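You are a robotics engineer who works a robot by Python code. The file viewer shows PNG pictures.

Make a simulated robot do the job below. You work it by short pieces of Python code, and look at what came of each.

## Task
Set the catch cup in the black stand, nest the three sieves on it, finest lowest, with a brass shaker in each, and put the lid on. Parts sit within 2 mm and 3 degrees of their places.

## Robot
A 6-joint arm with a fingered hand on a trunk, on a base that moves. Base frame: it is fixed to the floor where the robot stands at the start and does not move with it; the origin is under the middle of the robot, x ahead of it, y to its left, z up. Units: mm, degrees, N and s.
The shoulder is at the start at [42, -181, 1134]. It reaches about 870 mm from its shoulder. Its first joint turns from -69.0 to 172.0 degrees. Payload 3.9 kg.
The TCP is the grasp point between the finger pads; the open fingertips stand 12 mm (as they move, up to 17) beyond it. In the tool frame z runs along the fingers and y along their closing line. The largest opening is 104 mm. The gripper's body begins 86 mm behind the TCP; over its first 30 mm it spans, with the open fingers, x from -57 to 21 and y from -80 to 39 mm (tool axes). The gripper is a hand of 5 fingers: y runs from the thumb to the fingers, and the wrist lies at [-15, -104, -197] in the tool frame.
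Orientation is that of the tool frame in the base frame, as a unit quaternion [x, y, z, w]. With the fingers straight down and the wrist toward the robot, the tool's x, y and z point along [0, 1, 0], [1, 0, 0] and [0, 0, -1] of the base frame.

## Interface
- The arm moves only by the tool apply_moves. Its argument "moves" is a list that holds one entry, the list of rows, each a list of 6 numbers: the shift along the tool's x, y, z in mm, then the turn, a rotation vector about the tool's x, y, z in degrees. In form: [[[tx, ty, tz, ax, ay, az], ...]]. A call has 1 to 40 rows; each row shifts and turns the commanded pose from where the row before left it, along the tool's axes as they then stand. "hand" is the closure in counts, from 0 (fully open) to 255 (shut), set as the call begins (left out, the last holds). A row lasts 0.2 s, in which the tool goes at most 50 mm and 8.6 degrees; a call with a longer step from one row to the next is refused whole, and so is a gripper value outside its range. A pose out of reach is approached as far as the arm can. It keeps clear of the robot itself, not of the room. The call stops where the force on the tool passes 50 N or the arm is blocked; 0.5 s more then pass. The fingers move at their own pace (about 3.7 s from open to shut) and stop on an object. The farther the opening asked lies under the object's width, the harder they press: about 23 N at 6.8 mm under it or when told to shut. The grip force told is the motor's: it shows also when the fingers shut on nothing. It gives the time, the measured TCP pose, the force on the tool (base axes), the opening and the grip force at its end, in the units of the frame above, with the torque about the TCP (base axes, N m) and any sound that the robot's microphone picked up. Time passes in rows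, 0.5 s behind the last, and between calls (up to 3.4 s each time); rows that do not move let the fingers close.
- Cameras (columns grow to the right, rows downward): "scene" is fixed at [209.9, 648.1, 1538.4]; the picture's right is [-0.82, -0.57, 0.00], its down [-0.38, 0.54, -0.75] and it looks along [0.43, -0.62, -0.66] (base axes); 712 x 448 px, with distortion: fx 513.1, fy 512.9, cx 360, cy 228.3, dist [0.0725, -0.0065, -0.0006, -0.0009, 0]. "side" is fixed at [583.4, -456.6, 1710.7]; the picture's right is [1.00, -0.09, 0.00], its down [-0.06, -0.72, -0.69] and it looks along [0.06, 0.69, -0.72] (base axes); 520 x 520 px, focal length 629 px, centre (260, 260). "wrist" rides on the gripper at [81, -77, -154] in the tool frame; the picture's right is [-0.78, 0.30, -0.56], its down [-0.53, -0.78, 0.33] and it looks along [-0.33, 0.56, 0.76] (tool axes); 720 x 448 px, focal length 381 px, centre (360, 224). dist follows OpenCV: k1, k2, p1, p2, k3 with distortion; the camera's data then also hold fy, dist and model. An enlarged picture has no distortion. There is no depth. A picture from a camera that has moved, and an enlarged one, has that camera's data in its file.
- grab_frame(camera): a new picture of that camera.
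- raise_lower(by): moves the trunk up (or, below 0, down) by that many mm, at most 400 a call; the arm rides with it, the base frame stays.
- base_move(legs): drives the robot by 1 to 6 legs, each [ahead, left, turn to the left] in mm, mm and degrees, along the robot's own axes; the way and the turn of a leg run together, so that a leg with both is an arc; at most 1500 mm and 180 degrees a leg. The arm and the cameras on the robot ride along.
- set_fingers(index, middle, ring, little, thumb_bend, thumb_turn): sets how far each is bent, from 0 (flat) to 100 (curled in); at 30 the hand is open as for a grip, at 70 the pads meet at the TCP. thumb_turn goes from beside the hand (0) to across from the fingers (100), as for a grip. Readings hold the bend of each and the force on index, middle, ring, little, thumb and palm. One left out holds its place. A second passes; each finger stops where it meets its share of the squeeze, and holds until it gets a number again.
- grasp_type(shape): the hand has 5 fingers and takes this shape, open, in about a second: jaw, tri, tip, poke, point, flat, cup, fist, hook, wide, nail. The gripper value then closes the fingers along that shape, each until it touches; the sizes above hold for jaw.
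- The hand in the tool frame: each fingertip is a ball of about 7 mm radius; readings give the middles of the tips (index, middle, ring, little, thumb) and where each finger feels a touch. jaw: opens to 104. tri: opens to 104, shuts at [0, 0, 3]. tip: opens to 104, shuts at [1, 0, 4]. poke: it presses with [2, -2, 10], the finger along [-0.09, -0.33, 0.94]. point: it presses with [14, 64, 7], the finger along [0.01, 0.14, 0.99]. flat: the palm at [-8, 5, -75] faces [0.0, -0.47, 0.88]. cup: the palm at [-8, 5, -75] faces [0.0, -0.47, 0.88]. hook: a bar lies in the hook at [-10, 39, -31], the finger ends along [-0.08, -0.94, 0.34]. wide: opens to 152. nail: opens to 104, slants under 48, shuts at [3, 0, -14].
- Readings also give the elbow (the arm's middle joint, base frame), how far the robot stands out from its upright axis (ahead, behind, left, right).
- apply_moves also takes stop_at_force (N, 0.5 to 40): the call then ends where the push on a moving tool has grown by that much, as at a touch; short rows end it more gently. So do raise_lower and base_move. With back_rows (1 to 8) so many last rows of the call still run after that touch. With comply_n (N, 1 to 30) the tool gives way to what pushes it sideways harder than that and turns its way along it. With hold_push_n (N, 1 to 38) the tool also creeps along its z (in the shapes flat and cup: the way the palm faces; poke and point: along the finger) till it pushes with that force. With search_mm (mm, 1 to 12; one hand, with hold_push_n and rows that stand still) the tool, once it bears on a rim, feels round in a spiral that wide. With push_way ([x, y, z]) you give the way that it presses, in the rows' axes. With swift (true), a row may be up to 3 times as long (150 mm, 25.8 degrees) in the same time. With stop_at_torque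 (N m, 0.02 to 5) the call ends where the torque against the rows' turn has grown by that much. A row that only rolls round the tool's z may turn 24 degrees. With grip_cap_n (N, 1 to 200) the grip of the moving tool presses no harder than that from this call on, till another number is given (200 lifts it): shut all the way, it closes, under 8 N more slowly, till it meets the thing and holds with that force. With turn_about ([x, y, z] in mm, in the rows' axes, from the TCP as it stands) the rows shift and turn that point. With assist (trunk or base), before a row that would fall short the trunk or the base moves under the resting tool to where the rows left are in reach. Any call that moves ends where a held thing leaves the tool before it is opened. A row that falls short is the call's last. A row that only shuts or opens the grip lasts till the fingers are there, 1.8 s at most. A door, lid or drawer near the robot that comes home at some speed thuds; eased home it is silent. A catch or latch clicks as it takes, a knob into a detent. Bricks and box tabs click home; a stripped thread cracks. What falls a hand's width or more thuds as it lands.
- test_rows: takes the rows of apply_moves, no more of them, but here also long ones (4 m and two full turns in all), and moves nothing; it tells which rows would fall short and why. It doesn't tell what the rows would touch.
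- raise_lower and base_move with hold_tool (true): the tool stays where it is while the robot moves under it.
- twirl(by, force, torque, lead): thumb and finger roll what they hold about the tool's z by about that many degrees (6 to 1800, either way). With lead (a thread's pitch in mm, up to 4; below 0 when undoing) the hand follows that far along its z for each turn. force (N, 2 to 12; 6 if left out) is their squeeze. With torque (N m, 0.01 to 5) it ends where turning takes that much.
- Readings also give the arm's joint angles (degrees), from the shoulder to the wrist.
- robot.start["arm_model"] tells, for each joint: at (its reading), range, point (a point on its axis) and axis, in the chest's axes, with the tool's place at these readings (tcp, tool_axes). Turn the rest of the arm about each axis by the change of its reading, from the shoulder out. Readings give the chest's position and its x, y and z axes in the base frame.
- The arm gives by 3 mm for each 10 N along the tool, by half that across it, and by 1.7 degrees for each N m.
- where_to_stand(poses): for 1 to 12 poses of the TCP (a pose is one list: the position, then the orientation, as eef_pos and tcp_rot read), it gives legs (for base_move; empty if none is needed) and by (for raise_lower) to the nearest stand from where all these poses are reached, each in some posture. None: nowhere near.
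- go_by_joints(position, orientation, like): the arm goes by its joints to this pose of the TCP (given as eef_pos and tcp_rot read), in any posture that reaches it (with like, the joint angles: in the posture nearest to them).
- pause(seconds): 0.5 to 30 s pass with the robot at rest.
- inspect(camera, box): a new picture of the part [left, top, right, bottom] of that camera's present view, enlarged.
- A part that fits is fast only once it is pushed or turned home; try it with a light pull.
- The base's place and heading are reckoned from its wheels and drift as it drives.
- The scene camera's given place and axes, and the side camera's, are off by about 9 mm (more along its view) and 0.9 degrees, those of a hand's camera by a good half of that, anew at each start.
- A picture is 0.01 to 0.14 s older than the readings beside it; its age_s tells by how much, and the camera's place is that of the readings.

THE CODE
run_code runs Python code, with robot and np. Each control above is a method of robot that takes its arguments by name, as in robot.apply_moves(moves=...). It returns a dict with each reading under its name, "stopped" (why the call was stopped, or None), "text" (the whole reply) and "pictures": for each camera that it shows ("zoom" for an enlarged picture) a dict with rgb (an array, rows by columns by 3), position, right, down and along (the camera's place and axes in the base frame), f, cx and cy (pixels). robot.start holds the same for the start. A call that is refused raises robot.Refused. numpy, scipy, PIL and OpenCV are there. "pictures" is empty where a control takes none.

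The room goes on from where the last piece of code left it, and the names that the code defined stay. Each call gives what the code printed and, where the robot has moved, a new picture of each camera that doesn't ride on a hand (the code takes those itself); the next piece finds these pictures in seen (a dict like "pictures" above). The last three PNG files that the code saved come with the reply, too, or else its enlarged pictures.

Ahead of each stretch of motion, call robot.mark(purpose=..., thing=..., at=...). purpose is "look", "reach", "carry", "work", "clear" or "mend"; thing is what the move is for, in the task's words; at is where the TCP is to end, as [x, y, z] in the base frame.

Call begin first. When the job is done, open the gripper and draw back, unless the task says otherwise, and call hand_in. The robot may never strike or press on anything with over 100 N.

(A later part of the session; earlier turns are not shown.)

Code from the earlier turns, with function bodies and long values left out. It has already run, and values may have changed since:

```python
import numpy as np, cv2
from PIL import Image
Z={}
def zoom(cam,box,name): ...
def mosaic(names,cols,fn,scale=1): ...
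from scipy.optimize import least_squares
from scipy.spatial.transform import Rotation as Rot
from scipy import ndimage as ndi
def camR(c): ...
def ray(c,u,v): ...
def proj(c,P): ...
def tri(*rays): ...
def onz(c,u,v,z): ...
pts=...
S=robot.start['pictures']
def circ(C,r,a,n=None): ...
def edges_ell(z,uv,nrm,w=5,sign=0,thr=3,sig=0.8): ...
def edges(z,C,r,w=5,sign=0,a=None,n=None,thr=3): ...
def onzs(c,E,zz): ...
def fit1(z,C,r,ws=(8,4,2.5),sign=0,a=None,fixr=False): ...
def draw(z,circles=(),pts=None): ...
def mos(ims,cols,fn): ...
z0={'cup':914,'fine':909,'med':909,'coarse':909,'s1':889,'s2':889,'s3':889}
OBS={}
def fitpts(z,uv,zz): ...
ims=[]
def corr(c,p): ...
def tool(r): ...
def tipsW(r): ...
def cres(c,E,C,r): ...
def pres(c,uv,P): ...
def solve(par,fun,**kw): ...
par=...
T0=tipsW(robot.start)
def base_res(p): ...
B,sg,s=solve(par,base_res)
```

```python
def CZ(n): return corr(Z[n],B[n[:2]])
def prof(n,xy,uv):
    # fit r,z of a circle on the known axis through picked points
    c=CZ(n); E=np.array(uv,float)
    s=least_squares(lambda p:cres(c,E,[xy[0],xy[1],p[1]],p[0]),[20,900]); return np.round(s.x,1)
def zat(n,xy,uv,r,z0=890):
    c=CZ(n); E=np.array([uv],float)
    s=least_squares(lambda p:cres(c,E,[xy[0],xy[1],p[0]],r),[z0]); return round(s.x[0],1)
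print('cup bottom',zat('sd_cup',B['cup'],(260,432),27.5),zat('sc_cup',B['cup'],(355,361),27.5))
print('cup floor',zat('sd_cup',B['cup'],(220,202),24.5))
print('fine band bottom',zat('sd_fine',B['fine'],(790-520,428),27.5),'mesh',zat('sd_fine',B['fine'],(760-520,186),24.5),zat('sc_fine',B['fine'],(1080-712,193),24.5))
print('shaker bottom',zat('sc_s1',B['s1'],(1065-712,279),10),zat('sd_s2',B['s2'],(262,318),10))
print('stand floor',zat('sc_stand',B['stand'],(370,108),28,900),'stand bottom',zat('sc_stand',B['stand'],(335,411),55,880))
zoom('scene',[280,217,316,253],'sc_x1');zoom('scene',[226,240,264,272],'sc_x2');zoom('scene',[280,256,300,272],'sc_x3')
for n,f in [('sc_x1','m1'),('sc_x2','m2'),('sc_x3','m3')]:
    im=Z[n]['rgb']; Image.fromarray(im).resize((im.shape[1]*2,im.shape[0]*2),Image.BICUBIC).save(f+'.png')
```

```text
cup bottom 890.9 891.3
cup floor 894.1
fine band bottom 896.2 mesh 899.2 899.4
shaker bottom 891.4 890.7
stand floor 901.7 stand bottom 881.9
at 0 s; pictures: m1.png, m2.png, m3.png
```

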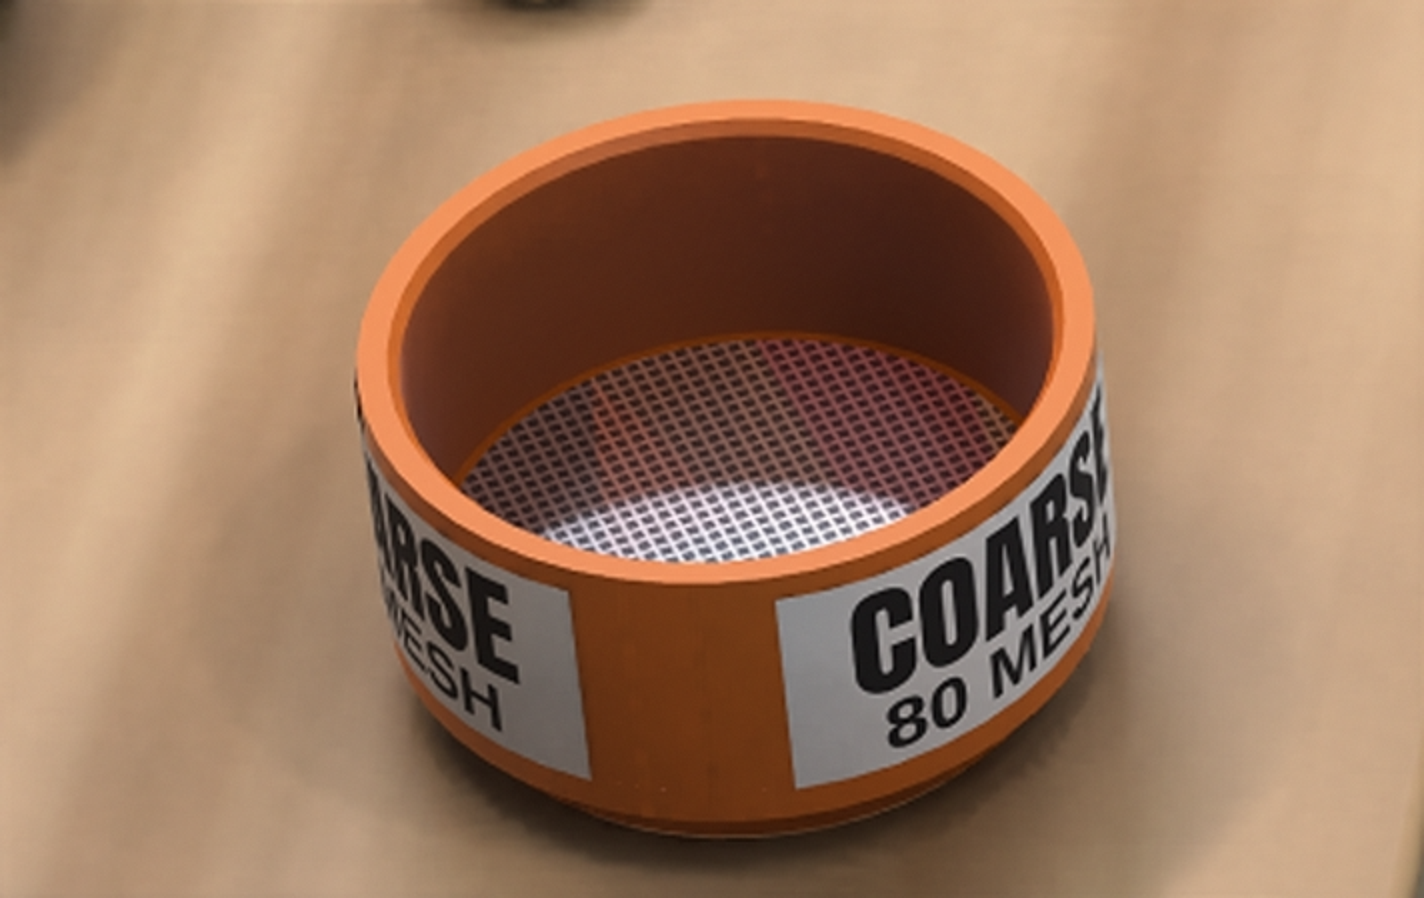

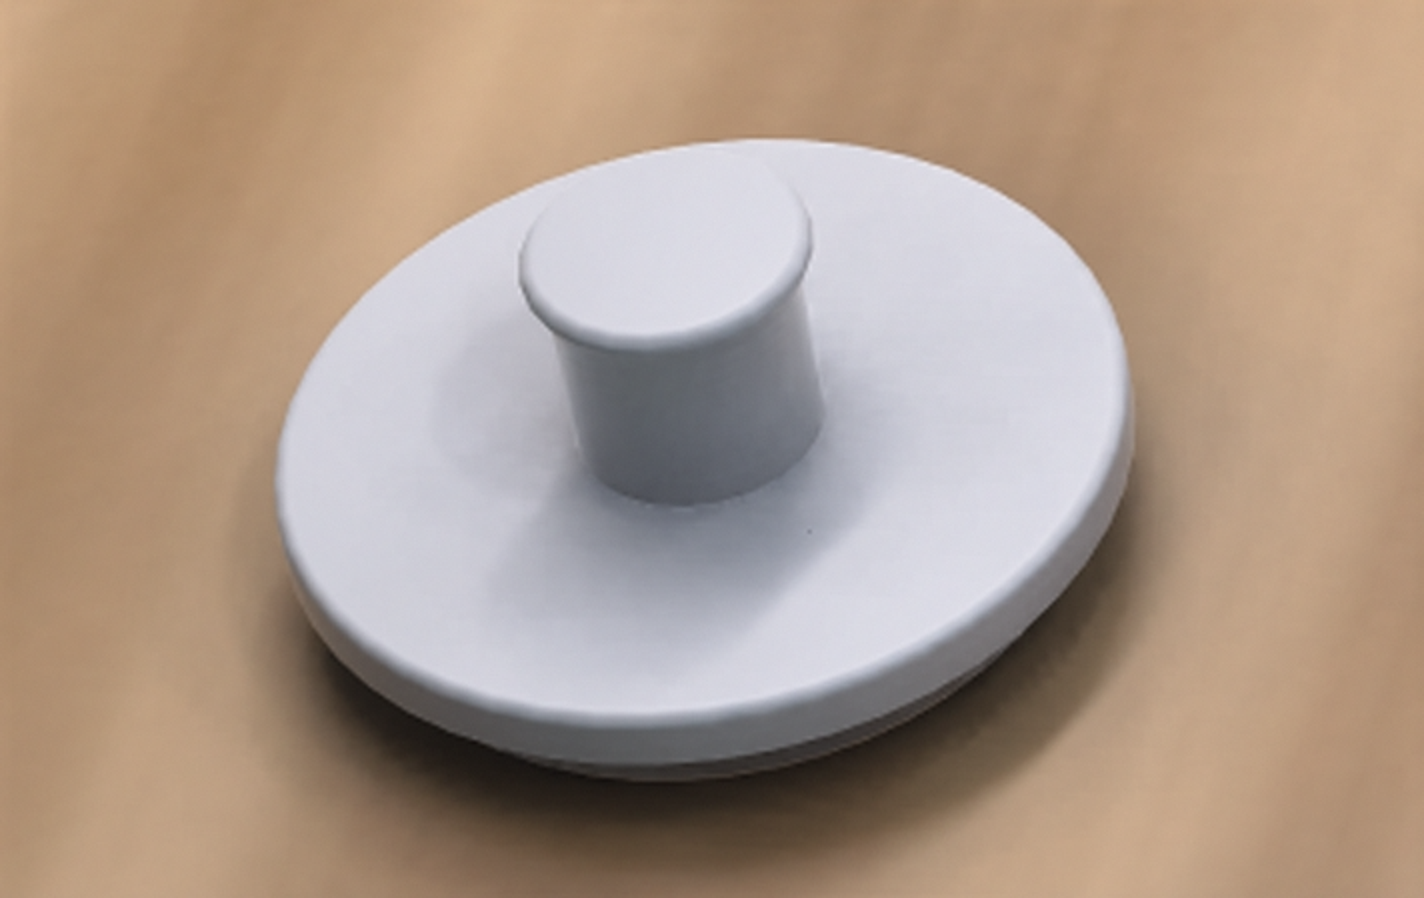

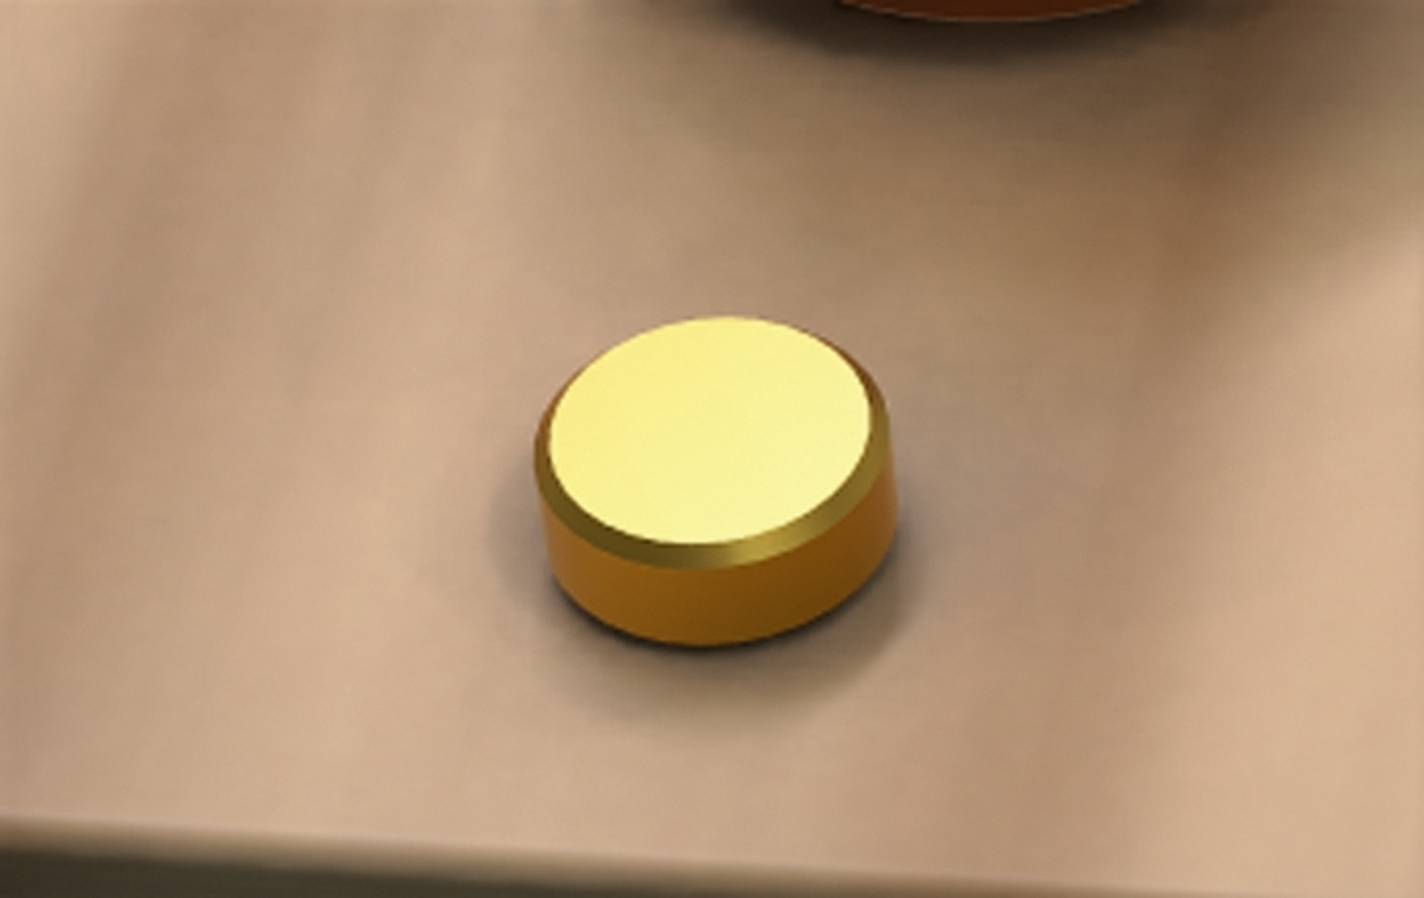

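```python
AM=robot.start['arm_model']
def fk(q):
    p=np.array(AM['tcp'],float); R=np.array(AM['tool_axes'],float).T
    pts=[np.array(x,float) for x in AM['point']]
    el=pts[3].copy()
    for i in range(6,-1,-1):
        ax=np.array(AM['axis'][i]); 
        if not ax.any(): continue
        M=Rot.from_rotvec(ax/np.linalg.norm(ax)*np.radians(q[i]-AM['at'][i])).as_matrix()
        p=pts[i]+M@(p-pts[i]); R=M@R
        if i<3: el=pts[i]+M@(el-pts[i])
    return p,R,el
def Rdown(yaw):
    return Rot.from_euler('z',yaw,degrees=True)*Rot.from_matrix(np.array([[0,1,0],[1,0,0],[0,0,-1.]]).T)
def ik(P,R,cp,cA,q0=None):
    Pc=cA@(np.array(P)-cp); Rc=cA@R.as_matrix()
    idx=[0,1,3,4,5,6]; q0=np.array(AM['at'] if q0 is None else q0,float)
    def f(x):
        q=np.zeros(7);q[idx]=x;p,Rm,_=fk(q)
        return np.r_[p-Pc,300*Rot.from_matrix(Rm@Rc.T).as_rotvec()]
    s=least_squares(f,q0[idx]); q=np.zeros(7);q[idx]=s.x
    return q,np.linalg.norm(s.fun),cp+cA.T@fk(q)[2]
lid,_=tri(ray(CZ('sd_lid'),*pts['lid'][0]),ray(CZ('sc_x2'),665/2,238/2)); print('lid knob top',lid,_)
print('lid disc top',zat('sc_x2',lid[:2],(780/2,139/2),27.2),'knob foot',zat('sc_x2',lid[:2],(690/2,506/2),8),'disc bottom',zat('sc_x2',lid[:2],(640/2,765/2),27.5))
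cp0=np.array(robot.start['chest position']);cA0=np.array(robot.start['chest axes'])
np.set_printoptions(precision=1)
def stance(x,y,h,dz,targets):
    Rz=Rot.from_euler('z',h,degrees=True).as_matrix(); cp=Rz@cp0+[x,y,dz]; cA=cA0@Rz.T
    print('stance',x,y,h,dz)
    for n,P,yaw in targets:
        q,e,el=ik(P,Rdown(yaw),cp,cA,[30,110,0,100,90,-10,60]); print('  ',n,yaw,q,round(e,1),el)
T=[('cup',[891,33,910],10),('s3',[792,-53,890],10),('s1',[690,184,890],25),('st',[599,384,920],45),('sthi',[599,384,1060],45)]
for st in [(130,330,7,0),(130,330,7,100),(150,250,7,100),(130,330,7,200)]: stance(*st,T)
print(robot.where_to_stand(poses=[list(P)+list(Rdown(y).as_quat()) for n,P,y in T])['text'])
```

```text
lid knob top [770.66 215.5  916.3 ] [0.2, 0.2]
lid disc top 899.9 knob foot 885.8 disc bottom 896.1
stance 130 330 7 0
   cup 10 [-65.  163.1   0.   38.  192.4 -35.1 -28.7] 0.0 [ 513.1   97.1 1203.4]
   s3 10 [-42.4 138.1   0.   90.7  96.1  -1.3  39.5] 19.2 [ 425.1  -39.4 1271.1]
   s1 25 [-35.7 149.    0.  109.3 -20.9  -5.4 156.1] 12.0 [ 426.8   11.7 1321.7]
   st 45 [  35.7  -44.1    0.   115.5  -24.2 -111.7  -42.8] 0.0 [304.9 400.5 939.6]
   sthi 45 [  59.8  -11.1    0.   112.7  195.6 -227.4  163. ] 0.0 [460.5 251.9 961.2]
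stance 130 330 7 100
   cup 10 [ 67.4  16.4   0.   37.1  18.9 -63.1 -18. ] 0.0 [ 493.7   97.4 1103. ]
   s3 10 [-61.4 141.    0.   78.2  84.9  11.   54.6] 0.0 [ 466.9  -21.6 1300.6]
   s1 25 [ 26.1   3.8   0.  109.   14.4 -92.3 -12.8] 0.0 [332.1 149.6 931.4]
   st 45 [ 22.4 -41.    0.  112.8 -18.1 -97.5 -44.8] 0.0 [ 261.8  381.6 1000.5]
   sthi 45 [  42.1  -43.9    0.   115.2  -25.  -117.4  -40.7] 0.0 [ 326.2  402.3 1055.9]
stance 150 250 7 100
   cup 10 [ 57.5   9.1   0.   56.7  11.3 -71.   -8.3] 0.0 [ 489.4   55.6 1049.2]
   s3 10 [-56.9 154.5   0.   89.  141.7  10.1  10.3] 0.0 [ 510.   -32.2 1338.1]
   s1 25 [ 25.5 -14.4   0.  109.3  -3.1 -92.5 -18.9] 0.0 [332.9 172.3 939. ]
   st 45 [ 17.  -58.2   0.  105.  -33.2 -83.4 -48.5] 0.0 [ 238.8  361.1 1066.7]
   sthi 45 [-13.1 230.7   0.  103.  -83.5 -44.  284.9] 0.0 [ 281.4  341.1 1419.9]
stance 130 330 7 200
   cup 10 [ 69.8  15.    0.   14.8  22.1 -42.8 -25.5] 12.8 [ 499.8  106.  1214.3]
   s3 10 [-81.1 147.9   0.   63.8 100.2  19.7  49.3] 0.0 [ 493.9   14.4 1313.1]
   s1 25 [ 19.9   3.1   0.   97.9  14.  -75.4 -16.9] 0.0 [ 298.2  149.5 1018. ]
   st 45 [ 14.1 -34.2   0.  104.9 -10.  -82.9 -43.9] 0.0 [ 234.1  346.9 1065.3]
   sthi 45 [  27.2  -42.8    0.   114.5  -21.  -103.2  -44.5] 0.0 [ 277.3  391.6 1115.9]
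legs: [[225.0, -75.0, 0.0], [0.0, 0.0, 60.0]]
by: 200.0
at 0 s; pictures: scene, side
```

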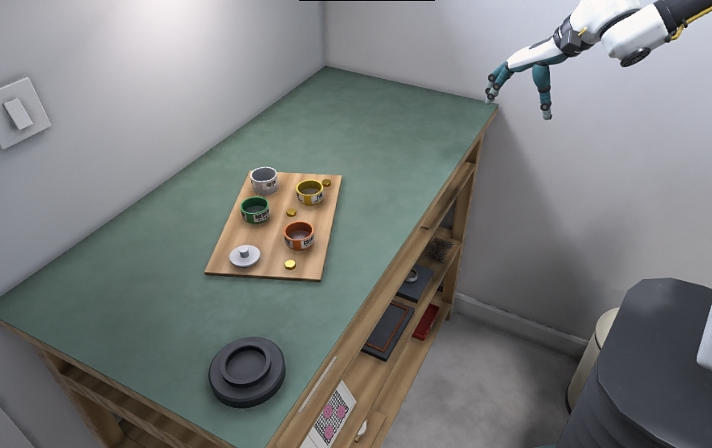

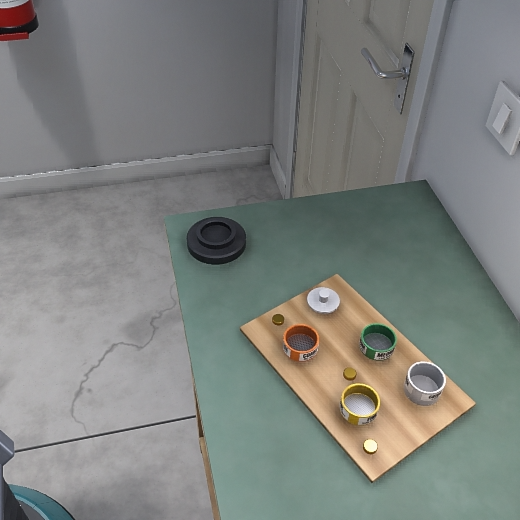

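```python
import time
IDX=[0,1,3,4,5,6]
AX=np.array([np.array(AM['axis'][i])/np.linalg.norm(AM['axis'][i]) for i in IDX]); PT=np.array([AM['point'][i] for i in IDX],float)
Q0=np.array([AM['at'][i] for i in IDX]); RG=np.array([AM['range'][i] for i in IDX])
TP=np.array(AM['tcp'],float); TR=Rot.from_matrix(np.array(AM['tool_axes'],float).T).as_matrix()
KK=[np.array([[0,-a[2],a[1]],[a[2],0,-a[0]],[-a[1],a[0],0]]) for a in AX]
def fkb(q):
    n=len(q); R=np.tile(np.eye(3),(n,1,1)); t=np.zeros((n,3)); A=[];Pp=[]
    for i in range(6):
        A.append(R@AX[i]); Pp.append(R@PT[i]+t)
        th=np.radians(q[:,i]-Q0[i])[:,None,None]; M=np.eye(3)+np.sin(th)*KK[i]+(1-np.cos(th))*(KK[i]@KK[i])
        t=t+np.einsum('nij,nj->ni',R,PT[i]-M@PT[i]); R=R@M
    p=R@TP+t; J=np.stack([np.concatenate([np.cross(a,p-pp)/300,a],1) for a,pp in zip(A,Pp)],2)
    return p,R@TR,J,Pp
def ikb(P,Rm,q,it=30):
    q=q.copy()
    for _ in range(it):
        p,R,J,Pp=fkb(q); e=np.concatenate([(P-p)/300,Rot.from_matrix(Rm@R.transpose(0,2,1)).as_rotvec()],1)
        dq=np.einsum('nji,nj->ni',J,np.linalg.solve(J@J.transpose(0,2,1)+1e-3*np.eye(6),e[...,None])[...,0])
        dq=np.degrees(dq); m=np.abs(dq).max(1,keepdims=True); q=np.clip(q+dq*np.minimum(1,30/np.maximum(m,1e-9)),RG[:,0],RG[:,1])
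    err=np.linalg.norm(e,axis=1)*300; sv=np.linalg.svd(J,compute_uv=False)[:,-1]
    return q,err,sv,np.linalg.det(J),Pp[2]
def chest(x,y,h,dz):
    Rz=Rot.from_euler('z',h,degrees=True).as_matrix(); return Rz@cp0+[x,y,dz], Rot.from_matrix(cA0).as_matrix()@Rz.T
rng=np.random.default_rng(0)
def allsol(P,R,cp,cA,n=60):
    q=rng.uniform(RG[:,0],RG[:,1],(n,6)); q,err,sv,dt,el=ikb(np.tile(cA@(np.array(P)-cp),(n,1)),np.tile(cA@R.as_matrix(),(n,1,1)),q,40)
    out=[]
    for i in np.where(err<0.5)[0]:
        if not any(np.abs(q[i]-o[0]).max()<3 for o in out): out.append((q[i],round(sv[i],2),round(dt[i],2),cp+cA.T@el[i]))
    return out
print('start',np.linalg.det(fkb(Q0[None])[2]),np.linalg.svd(fkb(Q0[None])[2])[1])
for st in [(225,-75,60,200),(200,50,30,200),(180,150,7,150)]:
    cp,cA=chest(*st); print(st)
    for n,P,y in T:
        for o in allsol(P,Rdown(y),cp,cA): print('  ',n,*o)
```

```text
start [0.2] [[2.5 1.7 1.4 0.8 0.3 0.1]]
(225, -75, 60, 200)
   cup [ -58.5  132.4   89.2 -139.    26.9  -44.8] 0.16 -0.28 [ 722.4  -65.3 1399.1]
   cup [  -0.5   64.8   90.7 -147.2   61.5 -119.2] 0.27 0.63 [ 668.3 -269.5 1189.9]
   cup [ -1.4  45.8 100.3  12.6 -70.2  63.6] 0.27 -0.61 [ 606.6 -251.7 1100.7]
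   cup [-57.4 112.8 101.2  16.6 -38.  140.9] 0.24 0.41 [ 731.6 -170.9 1361.9]
   s1 [  7.1  -3.  107.6 -23.4 -76.6  33.2] 0.41 -0.94 [ 403.6  -94.5 1003. ]
   sthi [  38.1   -7.8  104.2  163.    98.8 -171.3] 0.38 1.01 [ 461.8   61.9 1068.4]
(200, 50, 30, 200)
   cup [ 29.3  13.9  81.9   1.7 -69.3  18.7] 0.45 -1.25 [ 496.4  -80.2 1047.6]
   cup [  29.6   30.5   77.1 -160.2   65.5 -165.6] 0.4 1.25 [ 530.1 -163.4 1082. ]
   s3 [  3.1  26.8 106.7   9.9 -68.3  29.3] 0.37 -0.76 [ 410.6 -210.7 1036.8]
   s3 [-65.5 129.3 102.2 -10.6 -33.2 157.3] 0.25 0.44 [ 635.8 -203.9 1368. ]
   s3 [   3.7   49.1   98.  -148.9   59.2 -149.3] 0.37 0.76 [ 467.1 -294.2 1115.2]
   s1 [ 10.9 -21.9 103.2 -22.7 -69.2  -0.1] 0.41 -0.98 [ 309.6   46.  1029.1]
(180, 150, 7, 150)
   cup [ 49.2  -2.3  62.8  -0.6 -68.1  -2. ] 0.35 -1.37 [ 484.4   17.9 1058.7]
   s3 [ 28.5   8.8  92.9  10.6 -77.5  -2.3] 0.46 -1.21 [396.7 -57.7 990.3]
at 0 s; pictures: none, as the robot has not moved
```

```python
TG={'cup':[[891,33,910],[891,33,990]],'s3':[[792,-53,890],[792,-53,980]],'s1':[[690,184,890],[690,184,1000]],'lid':[[770,215,905],[770,215,1000]],'st':[[599,384,920],[599,384,1070]]}
yaws=np.arange(-10,81,10)
def evalst(st):
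    cp,cA=chest(*st); Ps=[];Rs=[]
    for k in TG:
        for y in yaws:
            for P in TG[k]: Ps.append(cA@(np.array(P)-cp)); Rs.append(cA@RD[y])
    q,err,sv,dt,el=ikb(np.array(Ps),np.array(Rs),np.tile([25,5,90,0,-70,10.],(len(Ps),1)),12)
    mg=np.minimum(q-RG[:,0],RG[:,1]-q).min(1); sc_=np.where(err<1,np.minimum(mg,sv*80),-1).reshape(len(TG),len(yaws),2).min(2)
    return sc_
RD={y:Rdown(y).as_matrix() for y in yaws}
res=[];t=time.time()
for x in [100,150,190]:
  for y in [-100,-50,0,50,100]:
    for h in [10,20,30,40,50,60]:
      for dz in [100,180]:
        s_=evalst((x,y,h,dz)); res.append((s_.max(1).min(),(x,y,h,dz),yaws[s_.argmax(1)],s_.max(1)))
res.sort(key=lambda a:-a[0])
for r in res[:14]: print(r)
print(time.time()-t)
print(yaws);print(evalst((170,0,45,180)))
```

```text
(np.float64(12.843413517185837), (100, -50, 50, 180), array([ 10, -10,  70,  40,  80]), array([24.4, 15.3, 24.8, 32.4, 12.8]))
(np.float64(10.476208542519132), (100, -100, 50, 180), array([ 10, -10,  40,  40,  80]), array([22.4, 21.8, 26.2, 27.4, 10.5]))
(np.float64(10.44388271236757), (100, -100, 50, 100), array([10,  0, 20, 40, 80]), array([25.4, 15.5, 14.8, 26.3, 10.4]))
(np.float64(8.242637705536893), (100, 100, 40, 180), array([-10,  80,  80,  50,  70]), array([24.7, 11.3, 23.4, 28.9,  8.2]))
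(np.float64(6.926740803528531), (100, 50, 40, 180), array([  0, -10,  60,  30,  80]), array([24.8, 17.2, 22.1, 29.5,  6.9]))
(np.float64(6.816745115772217), (100, -50, 50, 100), array([  0, -10,  80,  50,  80]), array([25. ,  6.8, 14. , 21.9, 11.8]))
(np.float64(5.651401390622894), (150, -50, 50, 180), array([  0, -10,  70,  50,  80]), array([27.7,  9.6, 20.5, 27.7,  5.7]))
(np.float64(4.089069863279612), (150, -100, 50, 180), array([10,  0, 50, 60, 80]), array([29.9, 17.4, 22.2, 30.1,  4.1]))
(np.float64(4.019733401270866), (150, -100, 50, 100), array([30,  0, 20, 30, 80]), array([25.4, 10.5, 12.4, 20.6,  4. ]))
(np.float64(3.76455888249831), (100, 50, 40, 100), array([ 0, 80, 70, 40, 70]), array([26.1, 11. , 11.5, 18.3,  3.8]))
(np.float64(3.6876077049036304), (100, 0, 40, 180), array([ 10, -10,  40,  50,  80]), array([23.5, 24.3, 22.7, 30. ,  3.7]))
(np.float64(3.624116982782361), (100, 0, 40, 100), array([ 0,  0, 10, 20, 80]), array([26.6, 16.5, 12.6, 22.2,  3.6]))
(np.float64(1.6150244506798792), (100, -50, 40, 180), array([10,  0, 60, 50, 80]), array([20.9, 27.7, 23.3, 25. ,  1.6]))
(np.float64(1.5481657383728304), (100, -50, 40, 100), array([10, 20, 30, 50, 80]), array([25.2, 20.1, 14.7, 25.2,  1.5]))
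1.4551396369934082
[-10   0  10  20  30  40  50  60  70  80]
[[24.5 27.6 26.  24.5 23.2 22.2 21.4 20.8 20.3 18.7]
 [ 5.6 -1.  -1.  -1.  -1.  -1.  -1.  -1.  -1.  -1. ]
 [ 7.8  9.2 11.4 14.4 18.  17.1 16.6 16.8 17.3 17.4]
 [16.8 18.3 20.4 23.  24.1 24.1 24.  23.6 22.9 21.4]
 [-1.  -1.  -1.  -1.  -1.  -1.  -1.  -1.  -1.  -1. ]]
at 0 s; pictures: none, as the robot has not moved
```

```python
yaws=np.arange(-10,101,10); RD={y:Rdown(y).as_matrix() for y in yaws}
def evalst(st,q0=(25,5,90,0,-70,10.),ret=False):
    cp,cA=chest(*st); Ps=[];Rs=[]
    for k in TG:
        for y in yaws:
            for P in TG[k]: Ps.append(cA@(np.array(P)-cp)); Rs.append(cA@RD[y])
    q,err,sv,dt,el=ikb(np.array(Ps),np.array(Rs),np.tile(np.array(q0,float),(len(Ps),1)),16)
    mg=np.minimum(q-RG[:,0],RG[:,1]-q).min(1); sc_=np.where(err<1,np.minimum(mg,sv*80),-1).reshape(len(TG),len(yaws),2).min(2)
    return (sc_,q.reshape(len(TG),len(yaws),2,6),sv.reshape(len(TG),len(yaws),2),(cp+el@cA).reshape(len(TG),len(yaws),2,3)) if ret else sc_
for q0 in [(25,5,90,0,-70,10.),(-50,120,100,10,-35,140)]:
  res=[]
  for x in [0,40,80,120,160]:
    for y in [-200,-100,0,100,200,300,400]:
      for h in [0,10,20,30,40,50,60,70,80]:
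        for dz in [100,180]:
          s_=evalst((x,y,h,dz),q0); res.append((round(s_.max(1).min(),1),(x,y,h,dz),yaws[s_.argmax(1)],s_.max(1)))
  res.sort(key=lambda a:-a[0])
  for r in res[:14]: print(*r)
  print()
```

```text
16.5 (80, -100, 50, 100) [ 10   0  30  30 100] [22.2 17.6 16.5 28.4 16.6]
14.8 (80, -100, 50, 180) [ 10 -10  40  30  90] [17.7 24.  27.9 23.9 14.8]
12.4 (40, 0, 40, 100) [10  0 20 30 90] [12.4 23.2 17.3 26.9 13.3]
12.4 (40, 0, 50, 180) [  0 -10  40  20  70] [12.4 13.6 28.8 27.7 20.5]
12.4 (120, -100, 50, 100) [ 10 100  20  30 100] [26.6 13.6 13.6 23.8 12.4]
12.4 (120, -100, 50, 180) [ 10   0  50  50 100] [26.  19.7 24.3 29.7 12.4]
12.0 (120, -200, 60, 100) [10  0 60 40 80] [24.8 12.  18.  27.  15.1]
11.7 (160, -200, 60, 180) [10  0 50 50 80] [28.1 18.1 26.  28.4 11.7]
11.6 (40, -100, 50, 100) [10  0 40 30 80] [11.6 21.3 20.8 21.2 16.8]
11.1 (80, 0, 50, 180) [  0 100  50  40  70] [22.1 11.1 25.5 32.4 16.3]
10.8 (80, 0, 40, 180) [ 10 -10  40  40 100] [18.8 26.  24.4 29.  10.8]
10.3 (40, 0, 50, 100) [ 0 90 70 50 50] [17.8 10.3 21.8 26.8 14.1]
10.3 (80, -200, 60, 100) [20  0 60 40 60] [18.5 16.6 22.1 20.1 10.3]
10.1 (40, -100, 60, 180) [ 10 -10  40  30  60] [11.1 10.1 30.  22.  24.5]

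0.1 (160, 400, 20, 100) [-10  30 100   0  60] [ 4.9  2.5 14.9 20.5  0.1]
-1.0 (0, -200, 0, 100) [-10 -10 -10 -10 -10] [-1. -1. -1. -1. -1.]
-1.0 (0, -200, 0, 180) [-10 -10 -10 -10 -10] [-1. -1. -1. -1. -1.]
-1.0 (0, -200, 10, 100) [-10 -10 -10 -10 -10] [-1. -1. -1. -1. -1.]
-1.0 (0, -200, 10, 180) [-10 -10 -10 -10 -10] [-1. -1. -1. -1. -1.]
-1.0 (0, -200, 20, 100) [-10 -10 -10 -10 -10] [-1. -1. -1. -1. -1.]
-1.0 (0, -200, 20, 180) [-10 -10 -10 -10 -10] [-1. -1. -1. -1. -1.]
-1.0 (0, -200, 30, 100) [-10 -10 -10 -10 -10] [-1. -1. -1. -1. -1.]
-1.0 (0, -200, 30, 180) [-10 -10 -10 -10 -10] [-1. -1. -1. -1. -1.]
-1.0 (0, -200, 40, 100) [-10 -10 -10 -10 -10] [-1. -1. -1. -1. -1.]
-1.0 (0, -200, 40, 180) [-10 -10 -10 -10 -10] [-1. -1. -1. -1. -1.]
-1.0 (0, -200, 50, 100) [-10  10 -10 -10 -10] [-1.   1.7 -1.  -1.  -1. ]
-1.0 (0, -200, 50, 180) [-10 -10 -10 -10 -10] [-1. -1. -1. -1. -1.]
-1.0 (0, -200, 60, 100) [-10  10 -10 -10 -10] [-1.  10.2 -1.  -1.  -1. ]
at 0 s; pictures: none, as the robot has not moved
```

```python
for st in [(60,-40,50,180),(70,-40,50,180),(70,-80,53,180),(80,-120,57,180)]:
    s_,q,sv,el=evalst(st,ret=True); print(st);print(yaws);print(s_)
    for i,k in enumerate(TG):
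        for y in ([20,40] if k!='st' else [40,60]):
            j=list(yaws).index(y); print('  ',k,y,q[i,j,0],q[i,j,1],np.round(sv[i,j]*100),el[i,j,0])
```

```text
(60, -40, 50, 180)
[-10   0  10  20  30  40  50  60  70  80  90 100]
[[14.6 16.2 16.6 15.7 13.6  9.8 -1.  -1.  -1.  -1.  -1.  -1. ]
 [18.  15.1 11.8  8.2  4.8  3.4  6.1  9.2 11.7 13.2 12.   6.8]
 [18.7 21.  22.9 24.4 25.6 26.8 27.7 28.2 27.9 26.5 23.8 19.9]
 [21.4 24.  26.  27.2 27.6 26.8 25.  22.4 18.9 14.1  5.7 -1. ]
 [ 4.1  4.2  4.8  5.7  7.1  8.9 11.1 13.5 16.  18.4 20.4 18.4]]
   cup 20 [ 46.5  33.8  46.7  19.8 -54.8   9.2] [ 47.   37.5  59.2  21.3 -67.7  11.8] [20. 25.] [ 494.5  -91.3 1120.7]
   cup 40 [ 52.2  36.8  38.4  38.  -55.1 -22.1] [ 50.4  40.7  53.9  37.7 -67.3 -14. ] [12. 20.] [ 512.4  -91.7 1148.3]
   s3 20 [  4.5  51.2  87.7  30.7 -54.3  35.5] [ -3.6  70.4  99.1  41.9 -55.3  48.8] [27. 10.] [ 436.9 -274.4 1104.7]
   s3 40 [  3.9  56.4  85.   52.  -47.4   7.8] [-11.   81.   95.9  63.5 -38.2  25.4] [23.  4.] [ 450.2 -286.6 1129.1]
   s1 20 [ 27.5   8.7  84.7  -9.4 -72.8  29.5] [ 34.5  10.3  96.   -7.3 -90.6  25.7] [46. 43.] [ 356.2  -47.8 1017.6]
   s1 40 [ 26.1  14.3  87.7   8.1 -70.4   9.5] [ 32.8  17.2  99.1  10.9 -88.2  10.9] [46. 40.] [ 374.5  -75.  1020.4]
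   lid 20 [ 43.7  11.5  61.   -6.7 -64.6  26.9] [ 47.9  12.8  71.9  -4.9 -79.5  23.9] [34. 39.] [ 416.5   -0.1 1071.4]
   lid 40 [ 43.2  15.7  63.4  10.9 -63.4   3.2] [ 47.2  17.6  74.2  11.8 -78.2   4.4] [34. 38.] [ 431.2  -19.8 1074.1]
   st 40 [ 44.2 -12.4  63.8 -20.2 -66.   16.7] [ 54.3 -14.1  75.5 -19.9 -87.1  11.8] [37. 43.] [ 312.7   89.  1074.3]
   st 60 [ 44.8  -8.4  66.6  -2.6 -68.   -6.9] [ 54.8  -9.5  78.1  -3.3 -89.4  -6.1] [38. 44.] [ 333.3   78.2 1073.3]
(70, -40, 50, 180)
[-10   0  10  20  30  40  50  60  70  80  90 100]
[[17.4 18.8 19.1 18.3 16.4 13.5  8.5 -1.  -1.  -1.  -1.  -1. ]
 [16.9 13.6  9.5  3.7 -1.  -1.  -1.   5.8  9.9 12.3 13.4 10.2]
 [17.9 20.3 22.1 23.5 24.7 25.8 26.8 27.4 27.3 26.1 23.5 19.8]
 [23.2 25.7 27.5 28.8 29.2 28.5 26.9 24.3 21.1 16.9 10.9 -1. ]
 [ 2.9  3.1  3.5  4.4  5.8  7.6  9.8 12.2 14.7 17.2 19.4 17.4]]
   cup 20 [ 42.9  34.2  52.3  20.1 -56.8  11.8] [ 44.   38.   63.7  21.9 -69.2  14. ] [23. 27.] [ 497.3 -103.  1109.4]
   cup 40 [ 46.9  37.5  46.4  38.4 -57.  -17.8] [ 46.6  41.5  59.3  38.6 -68.3 -10.9] [17. 22.] [ 513.3 -107.5 1131.3]
   s3 20 [  1.8  52.1  90.3  30.1 -54.1  38.3] [-11.   76.8 101.7  42.  -50.3  56.9] [26.  5.] [ 443.6 -283.7 1108.3]
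   s3 40 [  0.7  57.8  87.8  51.2 -46.1  11.2] [-21.3  89.9  98.2  63.8 -28.7  34.5] [23.  4.] [ 457.2 -296.7 1134.8]
   s1 20 [ 26.3   7.8  86.6 -10.4 -73.5  29.6] [ 33.5   9.2  97.8  -8.4 -91.5  25.6] [46. 43.] [ 358.3  -48.9 1013.9]
   s1 40 [ 24.9  13.5  89.7   7.2 -71.2  10. ] [ 31.7  16.3 101.    9.9 -89.2  11.2] [46. 40.] [ 377.1  -76.8 1016.4]
   lid 20 [ 42.   10.9  64.   -7.3 -66.   27.4] [ 46.5  12.1  74.6  -5.5 -80.8  24.3] [36. 40.] [ 419.5   -3.3 1064.5]
   lid 40 [ 41.3  15.3  66.6  10.2 -64.7   4.2] [ 45.7  17.1  77.1  11.3 -79.5   5.3] [36. 39.] [ 434.5  -23.7 1066.8]
   st 40 [ 43.  -13.5  65.6 -21.4 -66.6  16.7] [ 53.3 -15.4  77.1 -21.2 -87.7  11.7] [38. 44.] [ 314.    88.6 1071. ]
   st 60 [ 43.5  -9.5  68.6  -3.8 -68.7  -6.6] [ 53.8 -10.8  79.8  -4.6 -90.1  -6.1] [40. 45.] [ 334.7   77.8 1069.3]
(70, -80, 53, 180)
[-10   0  10  20  30  40  50  60  70  80  90 100]
[[15.7 17.5 18.1 17.6 16.  13.2  8.4 -1.  -1.  -1.  -1.  -1. ]
 [18.2 15.2 11.6  7.1  0.  -1.  -1.   5.1  9.4 12.  13.4 11.4]
 [18.6 21.2 23.2 24.7 25.9 26.9 27.8 28.3 28.1 27.  24.6 21.1]
 [19.  22.1 24.3 25.8 26.5 26.1 24.6 22.1 18.7 14.   5.6 -1. ]
 [ 5.3  5.5  5.9  6.7  7.9  9.6 11.5 13.8 16.1 18.4 20.4 16.2]]
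   cup 20 [ 44.   33.8  50.3  17.6 -56.3  14.6] [ 45.   37.5  62.   19.6 -69.   16.4] [22. 26.] [ 501.5 -115.4 1112.2]
   cup 40 [ 47.5  37.2  45.2  36.2 -56.  -14.8] [ 47.   41.2  58.4  36.4 -67.7  -8.2] [16. 22.] [ 516.7 -121.3 1132.5]
   s3 20 [  3.   50.6  90.2  27.2 -56.3  41. ] [ -5.7  71.2 101.7  39.1 -56.9  55.3] [27.  9.] [ 453.6 -297.3 1101.5]
   s3 40 [  1.1  56.6  88.3  47.3 -47.2  15.7] [-13.8  82.2  98.6  58.4 -37.8  34.5] [24.  2.] [ 467.6 -313.3 1129.1]
   s1 20 [ 29.2   7.4  82.  -12.4 -72.7  32.5] [ 36.    8.7  93.3 -10.4 -90.3  27.8] [45. 45.] [ 365.8  -60.6 1021. ]
   s1 40 [ 27.5  12.7  85.6   4.8 -70.2  12.2] [ 34.2  15.2  97.    7.2 -88.1  12.6] [46. 42.] [ 383.7  -86.8 1021.8]
   lid 20 [ 45.3  10.8  58.   -9.3 -64.1  30.4] [ 49.3  12.   69.3  -7.4 -78.9  26.7] [32. 38.] [ 425.4  -13.7 1077.1]
   lid 40 [ 44.3  15.   61.2   8.1 -62.6   6.4] [ 48.2  16.7  72.3   9.1 -77.5   7. ] [33. 37.] [ 439.6  -33.4 1077.6]
   st 40 [ 48.1 -11.9  56.6 -22.  -63.5  21.7] [ 57.2 -13.4  69.3 -20.9 -84.5  16. ] [33. 40.] [ 327.7   73.  1089.2]
   st 60 [ 48.2  -8.2  60.1  -4.4 -64.7  -3.1] [ 57.4  -9.2  72.4  -4.8 -86.1  -3.1] [34. 41.] [ 346.2   63.  1087.2]
(80, -120, 57, 180)
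[-10   0  10  20  30  40  50  60  70  80  90 100]
[[16.7 18.5 19.3 19.  17.7 15.5 12.   5.6 -1.  -1.  -1.  -1. ]
 [16.9 13.5  8.8 -1.  -1.  -1.  -1.  -1.   0.1  8.2 11.4 13. ]
 [18.  20.8 23.  24.7 26.1 27.3 28.3 29.  29.1 28.2 26.2 23. ]
 [16.6 20.2 22.7 24.5 25.4 25.2 24.  21.7 18.4 13.9  5.8 -1. ]
 [-1.   5.9  8.3  9.  10.1 11.6 13.4 15.5 17.7 19.9 17.1 11.5]]
   cup 20 [ 41.   35.1  53.6  16.5 -57.6  20.2] [ 42.2  39.2  64.8  19.  -70.   21.5] [24. 27.] [ 510.8 -139.8 1105.9]
   cup 40 [ 42.9  38.8  50.5  35.2 -56.3  -7.8] [ 43.1  43.2  62.5  36.2 -67.6  -2.2] [19. 23.] [ 524.6 -149.6 1122.1]
   s3 20 [ -0.1  51.8  92.5  24.8 -57.2  48.2] [-16.6  81.4 103.9  38.3 -51.   71.2] [26.  0.] [ 475.8 -321.7 1106.7]
   s3 40 [ -3.6  58.7  91.1  43.4 -45.4  25.3] [-31.9  98.9  99.8  53.9 -21.9  57.8] [22.  1.] [ 491.2 -339.7 1139. ]
   s1 20 [ 30.4   7.8  79.7 -14.2 -72.9  36.3] [ 37.1   9.1  91.1 -12.2 -90.3  31.1] [44. 45.] [ 378.8  -75.8 1024.6]
   s1 40 [ 28.4  12.8  83.9   2.5 -69.8  16. ] [ 34.9  15.2  95.3   5.  -87.7  15.6] [46. 42.] [ 396.3 -101.6 1024.1]
   lid 20 [ 46.4  11.6  55.3 -10.9 -63.8  34.2] [ 50.2  12.9  67.   -8.8 -78.6  30.1] [31. 36.] [ 435.8  -27.9 1082.4]
   lid 40 [ 45.   15.6  59.4   6.2 -61.8  10.1] [ 48.7  17.4  70.7   7.4 -76.8  10.2] [32. 36.] [ 449.7  -48.  1080.9]
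   st 40 [ 52.  -10.1  49.2 -23.1 -61.1  27.1] [ 60.3 -11.4  63.2 -21.2 -82.3  20.3] [28. 36.] [ 343.9   58.8 1104.7]
   st 60 [ 51.7  -6.7  53.5  -5.5 -61.5   1.1] [ 60.   -7.5  66.9  -5.4 -83.2   0.3] [30. 37.] [ 360.5   48.9 1101.2]
at 0 s; pictures: none, as the robot has not moved
```

```python
def inv_pose(P,yaw,st):
    x,y,h,dz=st; Rz=Rot.from_euler('z',-h,degrees=True)
    return list(Rz.apply(np.array(P)-[x,y,dz]))+list(Rdown(yaw-h).as_quat())
YW={'cup':20,'s3':10,'s1':40,'lid':40,'st':50}
for st in [(60,0,46,180),(60,-20,48,180)]:
    print(robot.where_to_stand(poses=[inv_pose(P,YW[k],st) for k in TG for P in TG[k]])['text'])
    print(robot.where_to_stand(poses=[inv_pose(P,YW[k],st[:3]+(0,)) for k in TG for P in TG[k]])['text'])
    print(evalst(st))
```

```text
legs: [[-75.0, -75.0, 0.0]]
by: -100.0
legs: []
by: 0.0
[[15.1 16.5 16.6 15.4 12.9  8.4 -1.  -1.  -1.  -1.  -1.  -1. ]
 [19.  16.4 13.7 11.1  9.4  9.2 10.5 12.2 13.6 13.9 10.1  0. ]
 [18.9 21.  22.6 23.8 24.9 25.8 26.7 27.  26.5 24.9 21.9 17.8]
 [24.2 26.5 28.1 29.2 29.3 28.4 26.4 23.7 20.2 15.7  8.7 -1. ]
 [ 0.8  1.   1.5  2.6  4.1  6.   8.4 11.  13.7 16.2 16.5 14.3]]
legs: [[-75.0, -75.0, 0.0]]
by: -100.0
legs: []
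by: 0.0
[[14.9 16.4 16.6 15.6 13.3  9.3 -1.  -1.  -1.  -1.  -1.  -1. ]
 [18.5 15.7 12.7  9.7  7.4  6.9  8.6 10.8 12.7 13.7 11.2  4.7]
 [18.7 21.  22.7 24.1 25.2 26.3 27.2 27.6 27.2 25.7 22.9 18.9]
 [22.9 25.3 27.1 28.2 28.5 27.7 25.8 23.1 19.6 15.   7.5 -1. ]
 [ 2.4  2.6  3.2  4.1  5.6  7.5  9.7 12.2 14.8 17.3 18.4 16.3]]
at 0 s; pictures: scene, side
```

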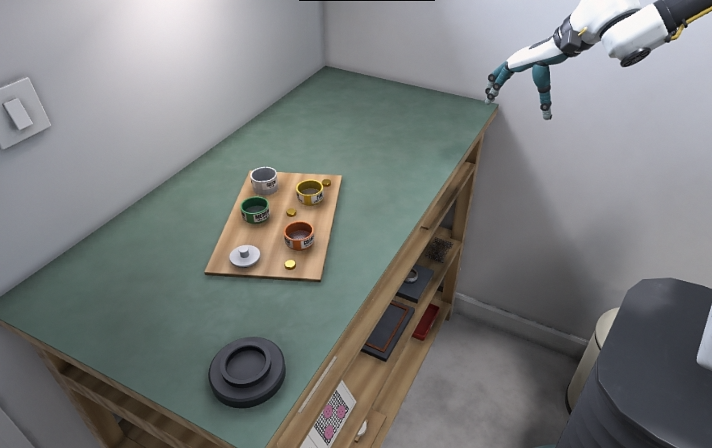

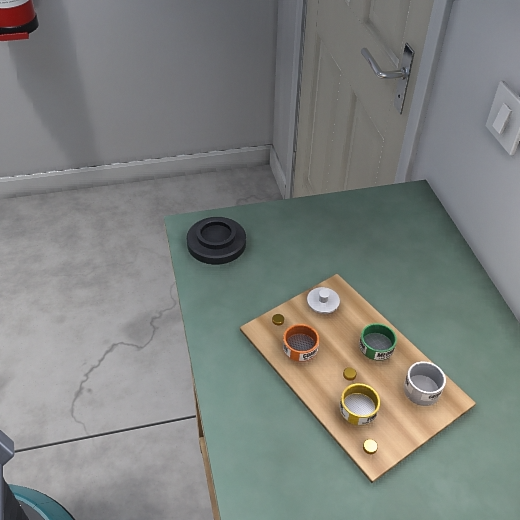

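```python
for st in [(60,-20,48,180),(60,-20,48,130),(75,-40,50,150)]:
    print(st)
    for k in TG:
        for P in TG[k]:
            r=robot.where_to_stand(poses=[inv_pose(P,YW[k],st)]); print('  ',k,P,r['legs'],r['by'])
```

```text
(60, -20, 48, 180)
   cup [891, 33, 910] [[75.0, 0.0, 0.0]] -100.0
   cup [891, 33, 990] [[75.0, 0.0, 0.0]] -100.0
   s3 [792, -53, 890] [] 0.0
   s3 [792, -53, 980] [] 0.0
   s1 [690, 184, 890] [] 0.0
   s1 [690, 184, 1000] [] 0.0
   lid [770, 215, 905] [] -100.0
   lid [770, 215, 1000] [] -100.0
   st [599, 384, 920] [] -100.0
   st [599, 384, 1070] [] 0.0
(60, -20, 48, 130)
   cup [891, 33, 910] [[75.0, 0.0, 0.0]] -100.0
   cup [891, 33, 990] [[75.0, 0.0, 0.0]] -100.0
   s3 [792, -53, 890] [] 0.0
   s3 [792, -53, 980] [] 0.0
   s1 [690, 184, 890] [] 0.0
   s1 [690, 184, 1000] [] 0.0
   lid [770, 215, 905] [] -100.0
   lid [770, 215, 1000] [] -100.0
   st [599, 384, 920] [] -100.0
   st [599, 384, 1070] [] 0.0
(75, -40, 50, 150)
   cup [891, 33, 910] [] -200.0
   cup [891, 33, 990] [[75.0, 0.0, 0.0]] 0.0
   s3 [792, -53, 890] [] 0.0
   s3 [792, -53, 980] [] 0.0
   s1 [690, 184, 890] [] 0.0
   s1 [690, 184, 1000] [] 0.0
   lid [770, 215, 905] [] -100.0
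   lid [770, 215, 1000] [] -100.0
   st [599, 384, 920] [] -100.0
   st [599, 384, 1070] [] 0.0
at 0 s; pictures: scene, side
```

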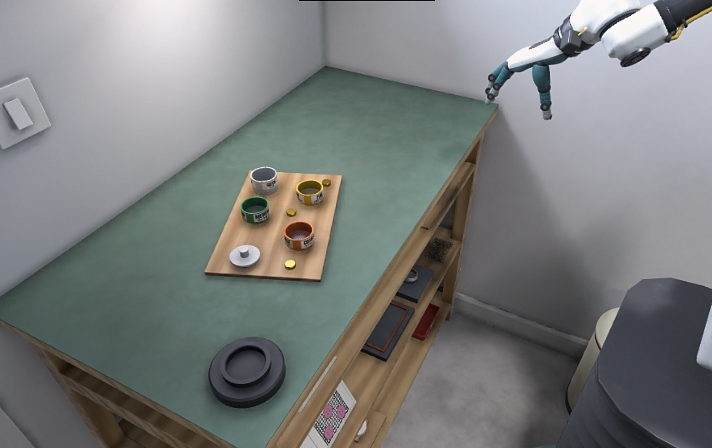

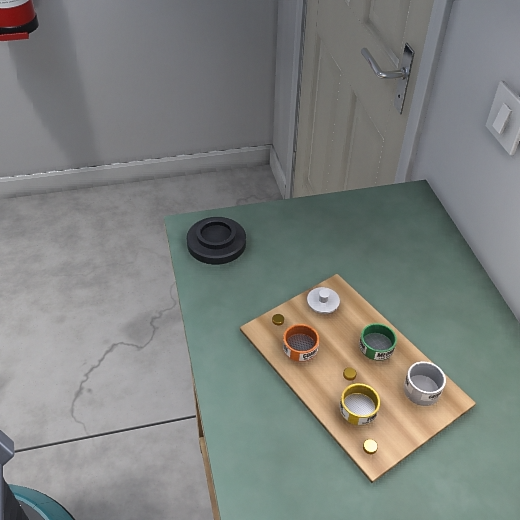

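```python
p0,R0=tool(robot.start)
def rowto(p,R,p1,R1): return list(R.inv().apply(np.array(p1)-p))+list(np.degrees((R.inv()*R1).as_rotvec()))
for st in [(60,-20,48,180),(90,-60,52,130)]:
    print(st)
    for k in ['cup','lid','st']:
        for P in TG[k]:
            ps=inv_pose(P,YW[k],st); r=robot.test_rows(moves=[[rowto(p0,R0,ps[:3],Rot.from_quat(ps[3:]))]]); print('  ',k,P,r['text'])
```

```text
(60, -20, 48, 180)
   cup [891, 33, 910] would fall short: row 1 (row 1: the arm can't take that pose from this posture; short by 78.0 mm and 5.0 degrees; another posture of the arm reaches the last pose; with assist the robot looks for a place from which the rows are in reach)
fingertips at the last pose, as now bent (base frame): [[648.0, -603.0, 730.0], [641.0, -618.0, 729.0], [633.0, -633.0, 733.0], [624.0, -646.0, 752.0], [542.0, -553.0, 731.0]]
   cup [891, 33, 990] every row is in reach
fingertips at the last pose, as now bent (base frame): [[648.0, -603.0, 810.0], [641.0, -618.0, 809.0], [633.0, -633.0, 813.0], [624.0, -645.0, 832.0], [542.0, -553.0, 811.0]]
   lid [770, 215, 905] would fall short: row 1 (row 1: the arm can't take that pose from this posture; short by 109.0 mm and 2.0 degrees; another posture of the arm reaches the last pose; with assist the robot looks for a place from which the rows are in reach)
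fingertips at the last pose, as now bent (base frame): [[707.0, -371.0, 725.0], [706.0, -388.0, 724.0], [703.0, -405.0, 728.0], [699.0, -420.0, 747.0], [590.0, -361.0, 726.0]]
   lid [770, 215, 1000] would fall short: row 1 (row 1: joint 2 at its end (1 is at the shoulder); short by 22.0 mm and 1.0 degrees; another posture of the arm reaches the last pose; with assist the robot looks for a place from which the rows are in reach)
fingertips at the last pose, as now bent (base frame): [[707.0, -371.0, 820.0], [705.0, -388.0, 819.0], [703.0, -405.0, 823.0], [699.0, -419.0, 842.0], [590.0, -361.0, 821.0]]
   st [599, 384, 920] would fall short: row 1 (row 1: joint 2 at its end (1 is at the shoulder); short by 325.0 mm and 2.0 degrees; another posture of the arm reaches the last pose; with assist the robot looks for a place from which the rows are in reach)
fingertips at the last pose, as now bent (base frame): [[718.0, -121.0, 740.0], [719.0, -138.0, 739.0], [720.0, -155.0, 743.0], [718.0, -170.0, 762.0], [601.0, -131.0, 740.0]]
   st [599, 384, 1070] would fall short: row 1 (row 1: joint 2 at its end (1 is at the shoulder); short by 278.0 mm and 2.0 degrees; another posture of the arm reaches the last pose; with assist the robot looks for a place from which the rows are in reach)
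fingertips at the last pose, as now bent (base frame): [[717.0, -121.0, 890.0], [719.0, -138.0, 889.0], [719.0, -155.0, 893.0], [718.0, -170.0, 912.0], [601.0, -131.0, 890.0]]
(90, -60, 52, 130)
   cup [891, 33, 910] every row is in reach
fingertips at the last pose, as now bent (base frame): [[618.0, -598.0, 780.0], [609.0, -613.0, 779.0], [600.0, -628.0, 783.0], [591.0, -639.0, 802.0], [515.0, -541.0, 781.0]]
   cup [891, 33, 990] every row is in reach
fingertips at the last pose, as now bent (base frame): [[617.0, -598.0, 860.0], [609.0, -613.0, 859.0], [600.0, -627.0, 863.0], [591.0, -639.0, 882.0], [515.0, -541.0, 861.0]]
   lid [770, 215, 905] would fall short: row 1 (row 1: joint 2 at its end (1 is at the shoulder); short by 28.0 mm and 1.0 degrees; another posture of the arm reaches the last pose; with assist the robot looks for a place from which the rows are in reach)
fingertips at the last pose, as now bent (base frame): [[692.0, -371.0, 775.0], [690.0, -388.0, 774.0], [686.0, -405.0, 778.0], [681.0, -419.0, 797.0], [577.0, -353.0, 776.0]]
   lid [770, 215, 1000] every row is in reach
fingertips at the last pose, as now bent (base frame): [[692.0, -371.0, 870.0], [689.0, -388.0, 869.0], [686.0, -405.0, 873.0], [681.0, -419.0, 892.0], [576.0, -353.0, 871.0]]
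   st [599, 384, 920] would fall short: row 1 (row 1: joint 2 at its end (1 is at the shoulder); short by 317.0 mm and 3.0 degrees; another posture of the arm reaches the last pose; with assist the robot looks for a place from which the rows are in reach)
fingertips at the last pose, as now bent (base frame): [[720.0, -122.0, 790.0], [721.0, -139.0, 789.0], [720.0, -156.0, 793.0], [717.0, -171.0, 812.0], [603.0, -124.0, 790.0]]
   st [599, 384, 1070] would fall short: row 1 (row 1: joint 2 at its end (1 is at the shoulder); short by 256.0 mm and 2.0 degrees; another posture of the arm reaches the last pose; with assist the robot looks for a place from which the rows are in reach)
fingertips at the last pose, as now bent (base frame): [[720.0, -122.0, 940.0], [720.0, -139.0, 939.0], [720.0, -156.0, 943.0], [717.0, -171.0, 962.0], [603.0, -124.0, 940.0]]
at 0 s; pictures: scene, side
```

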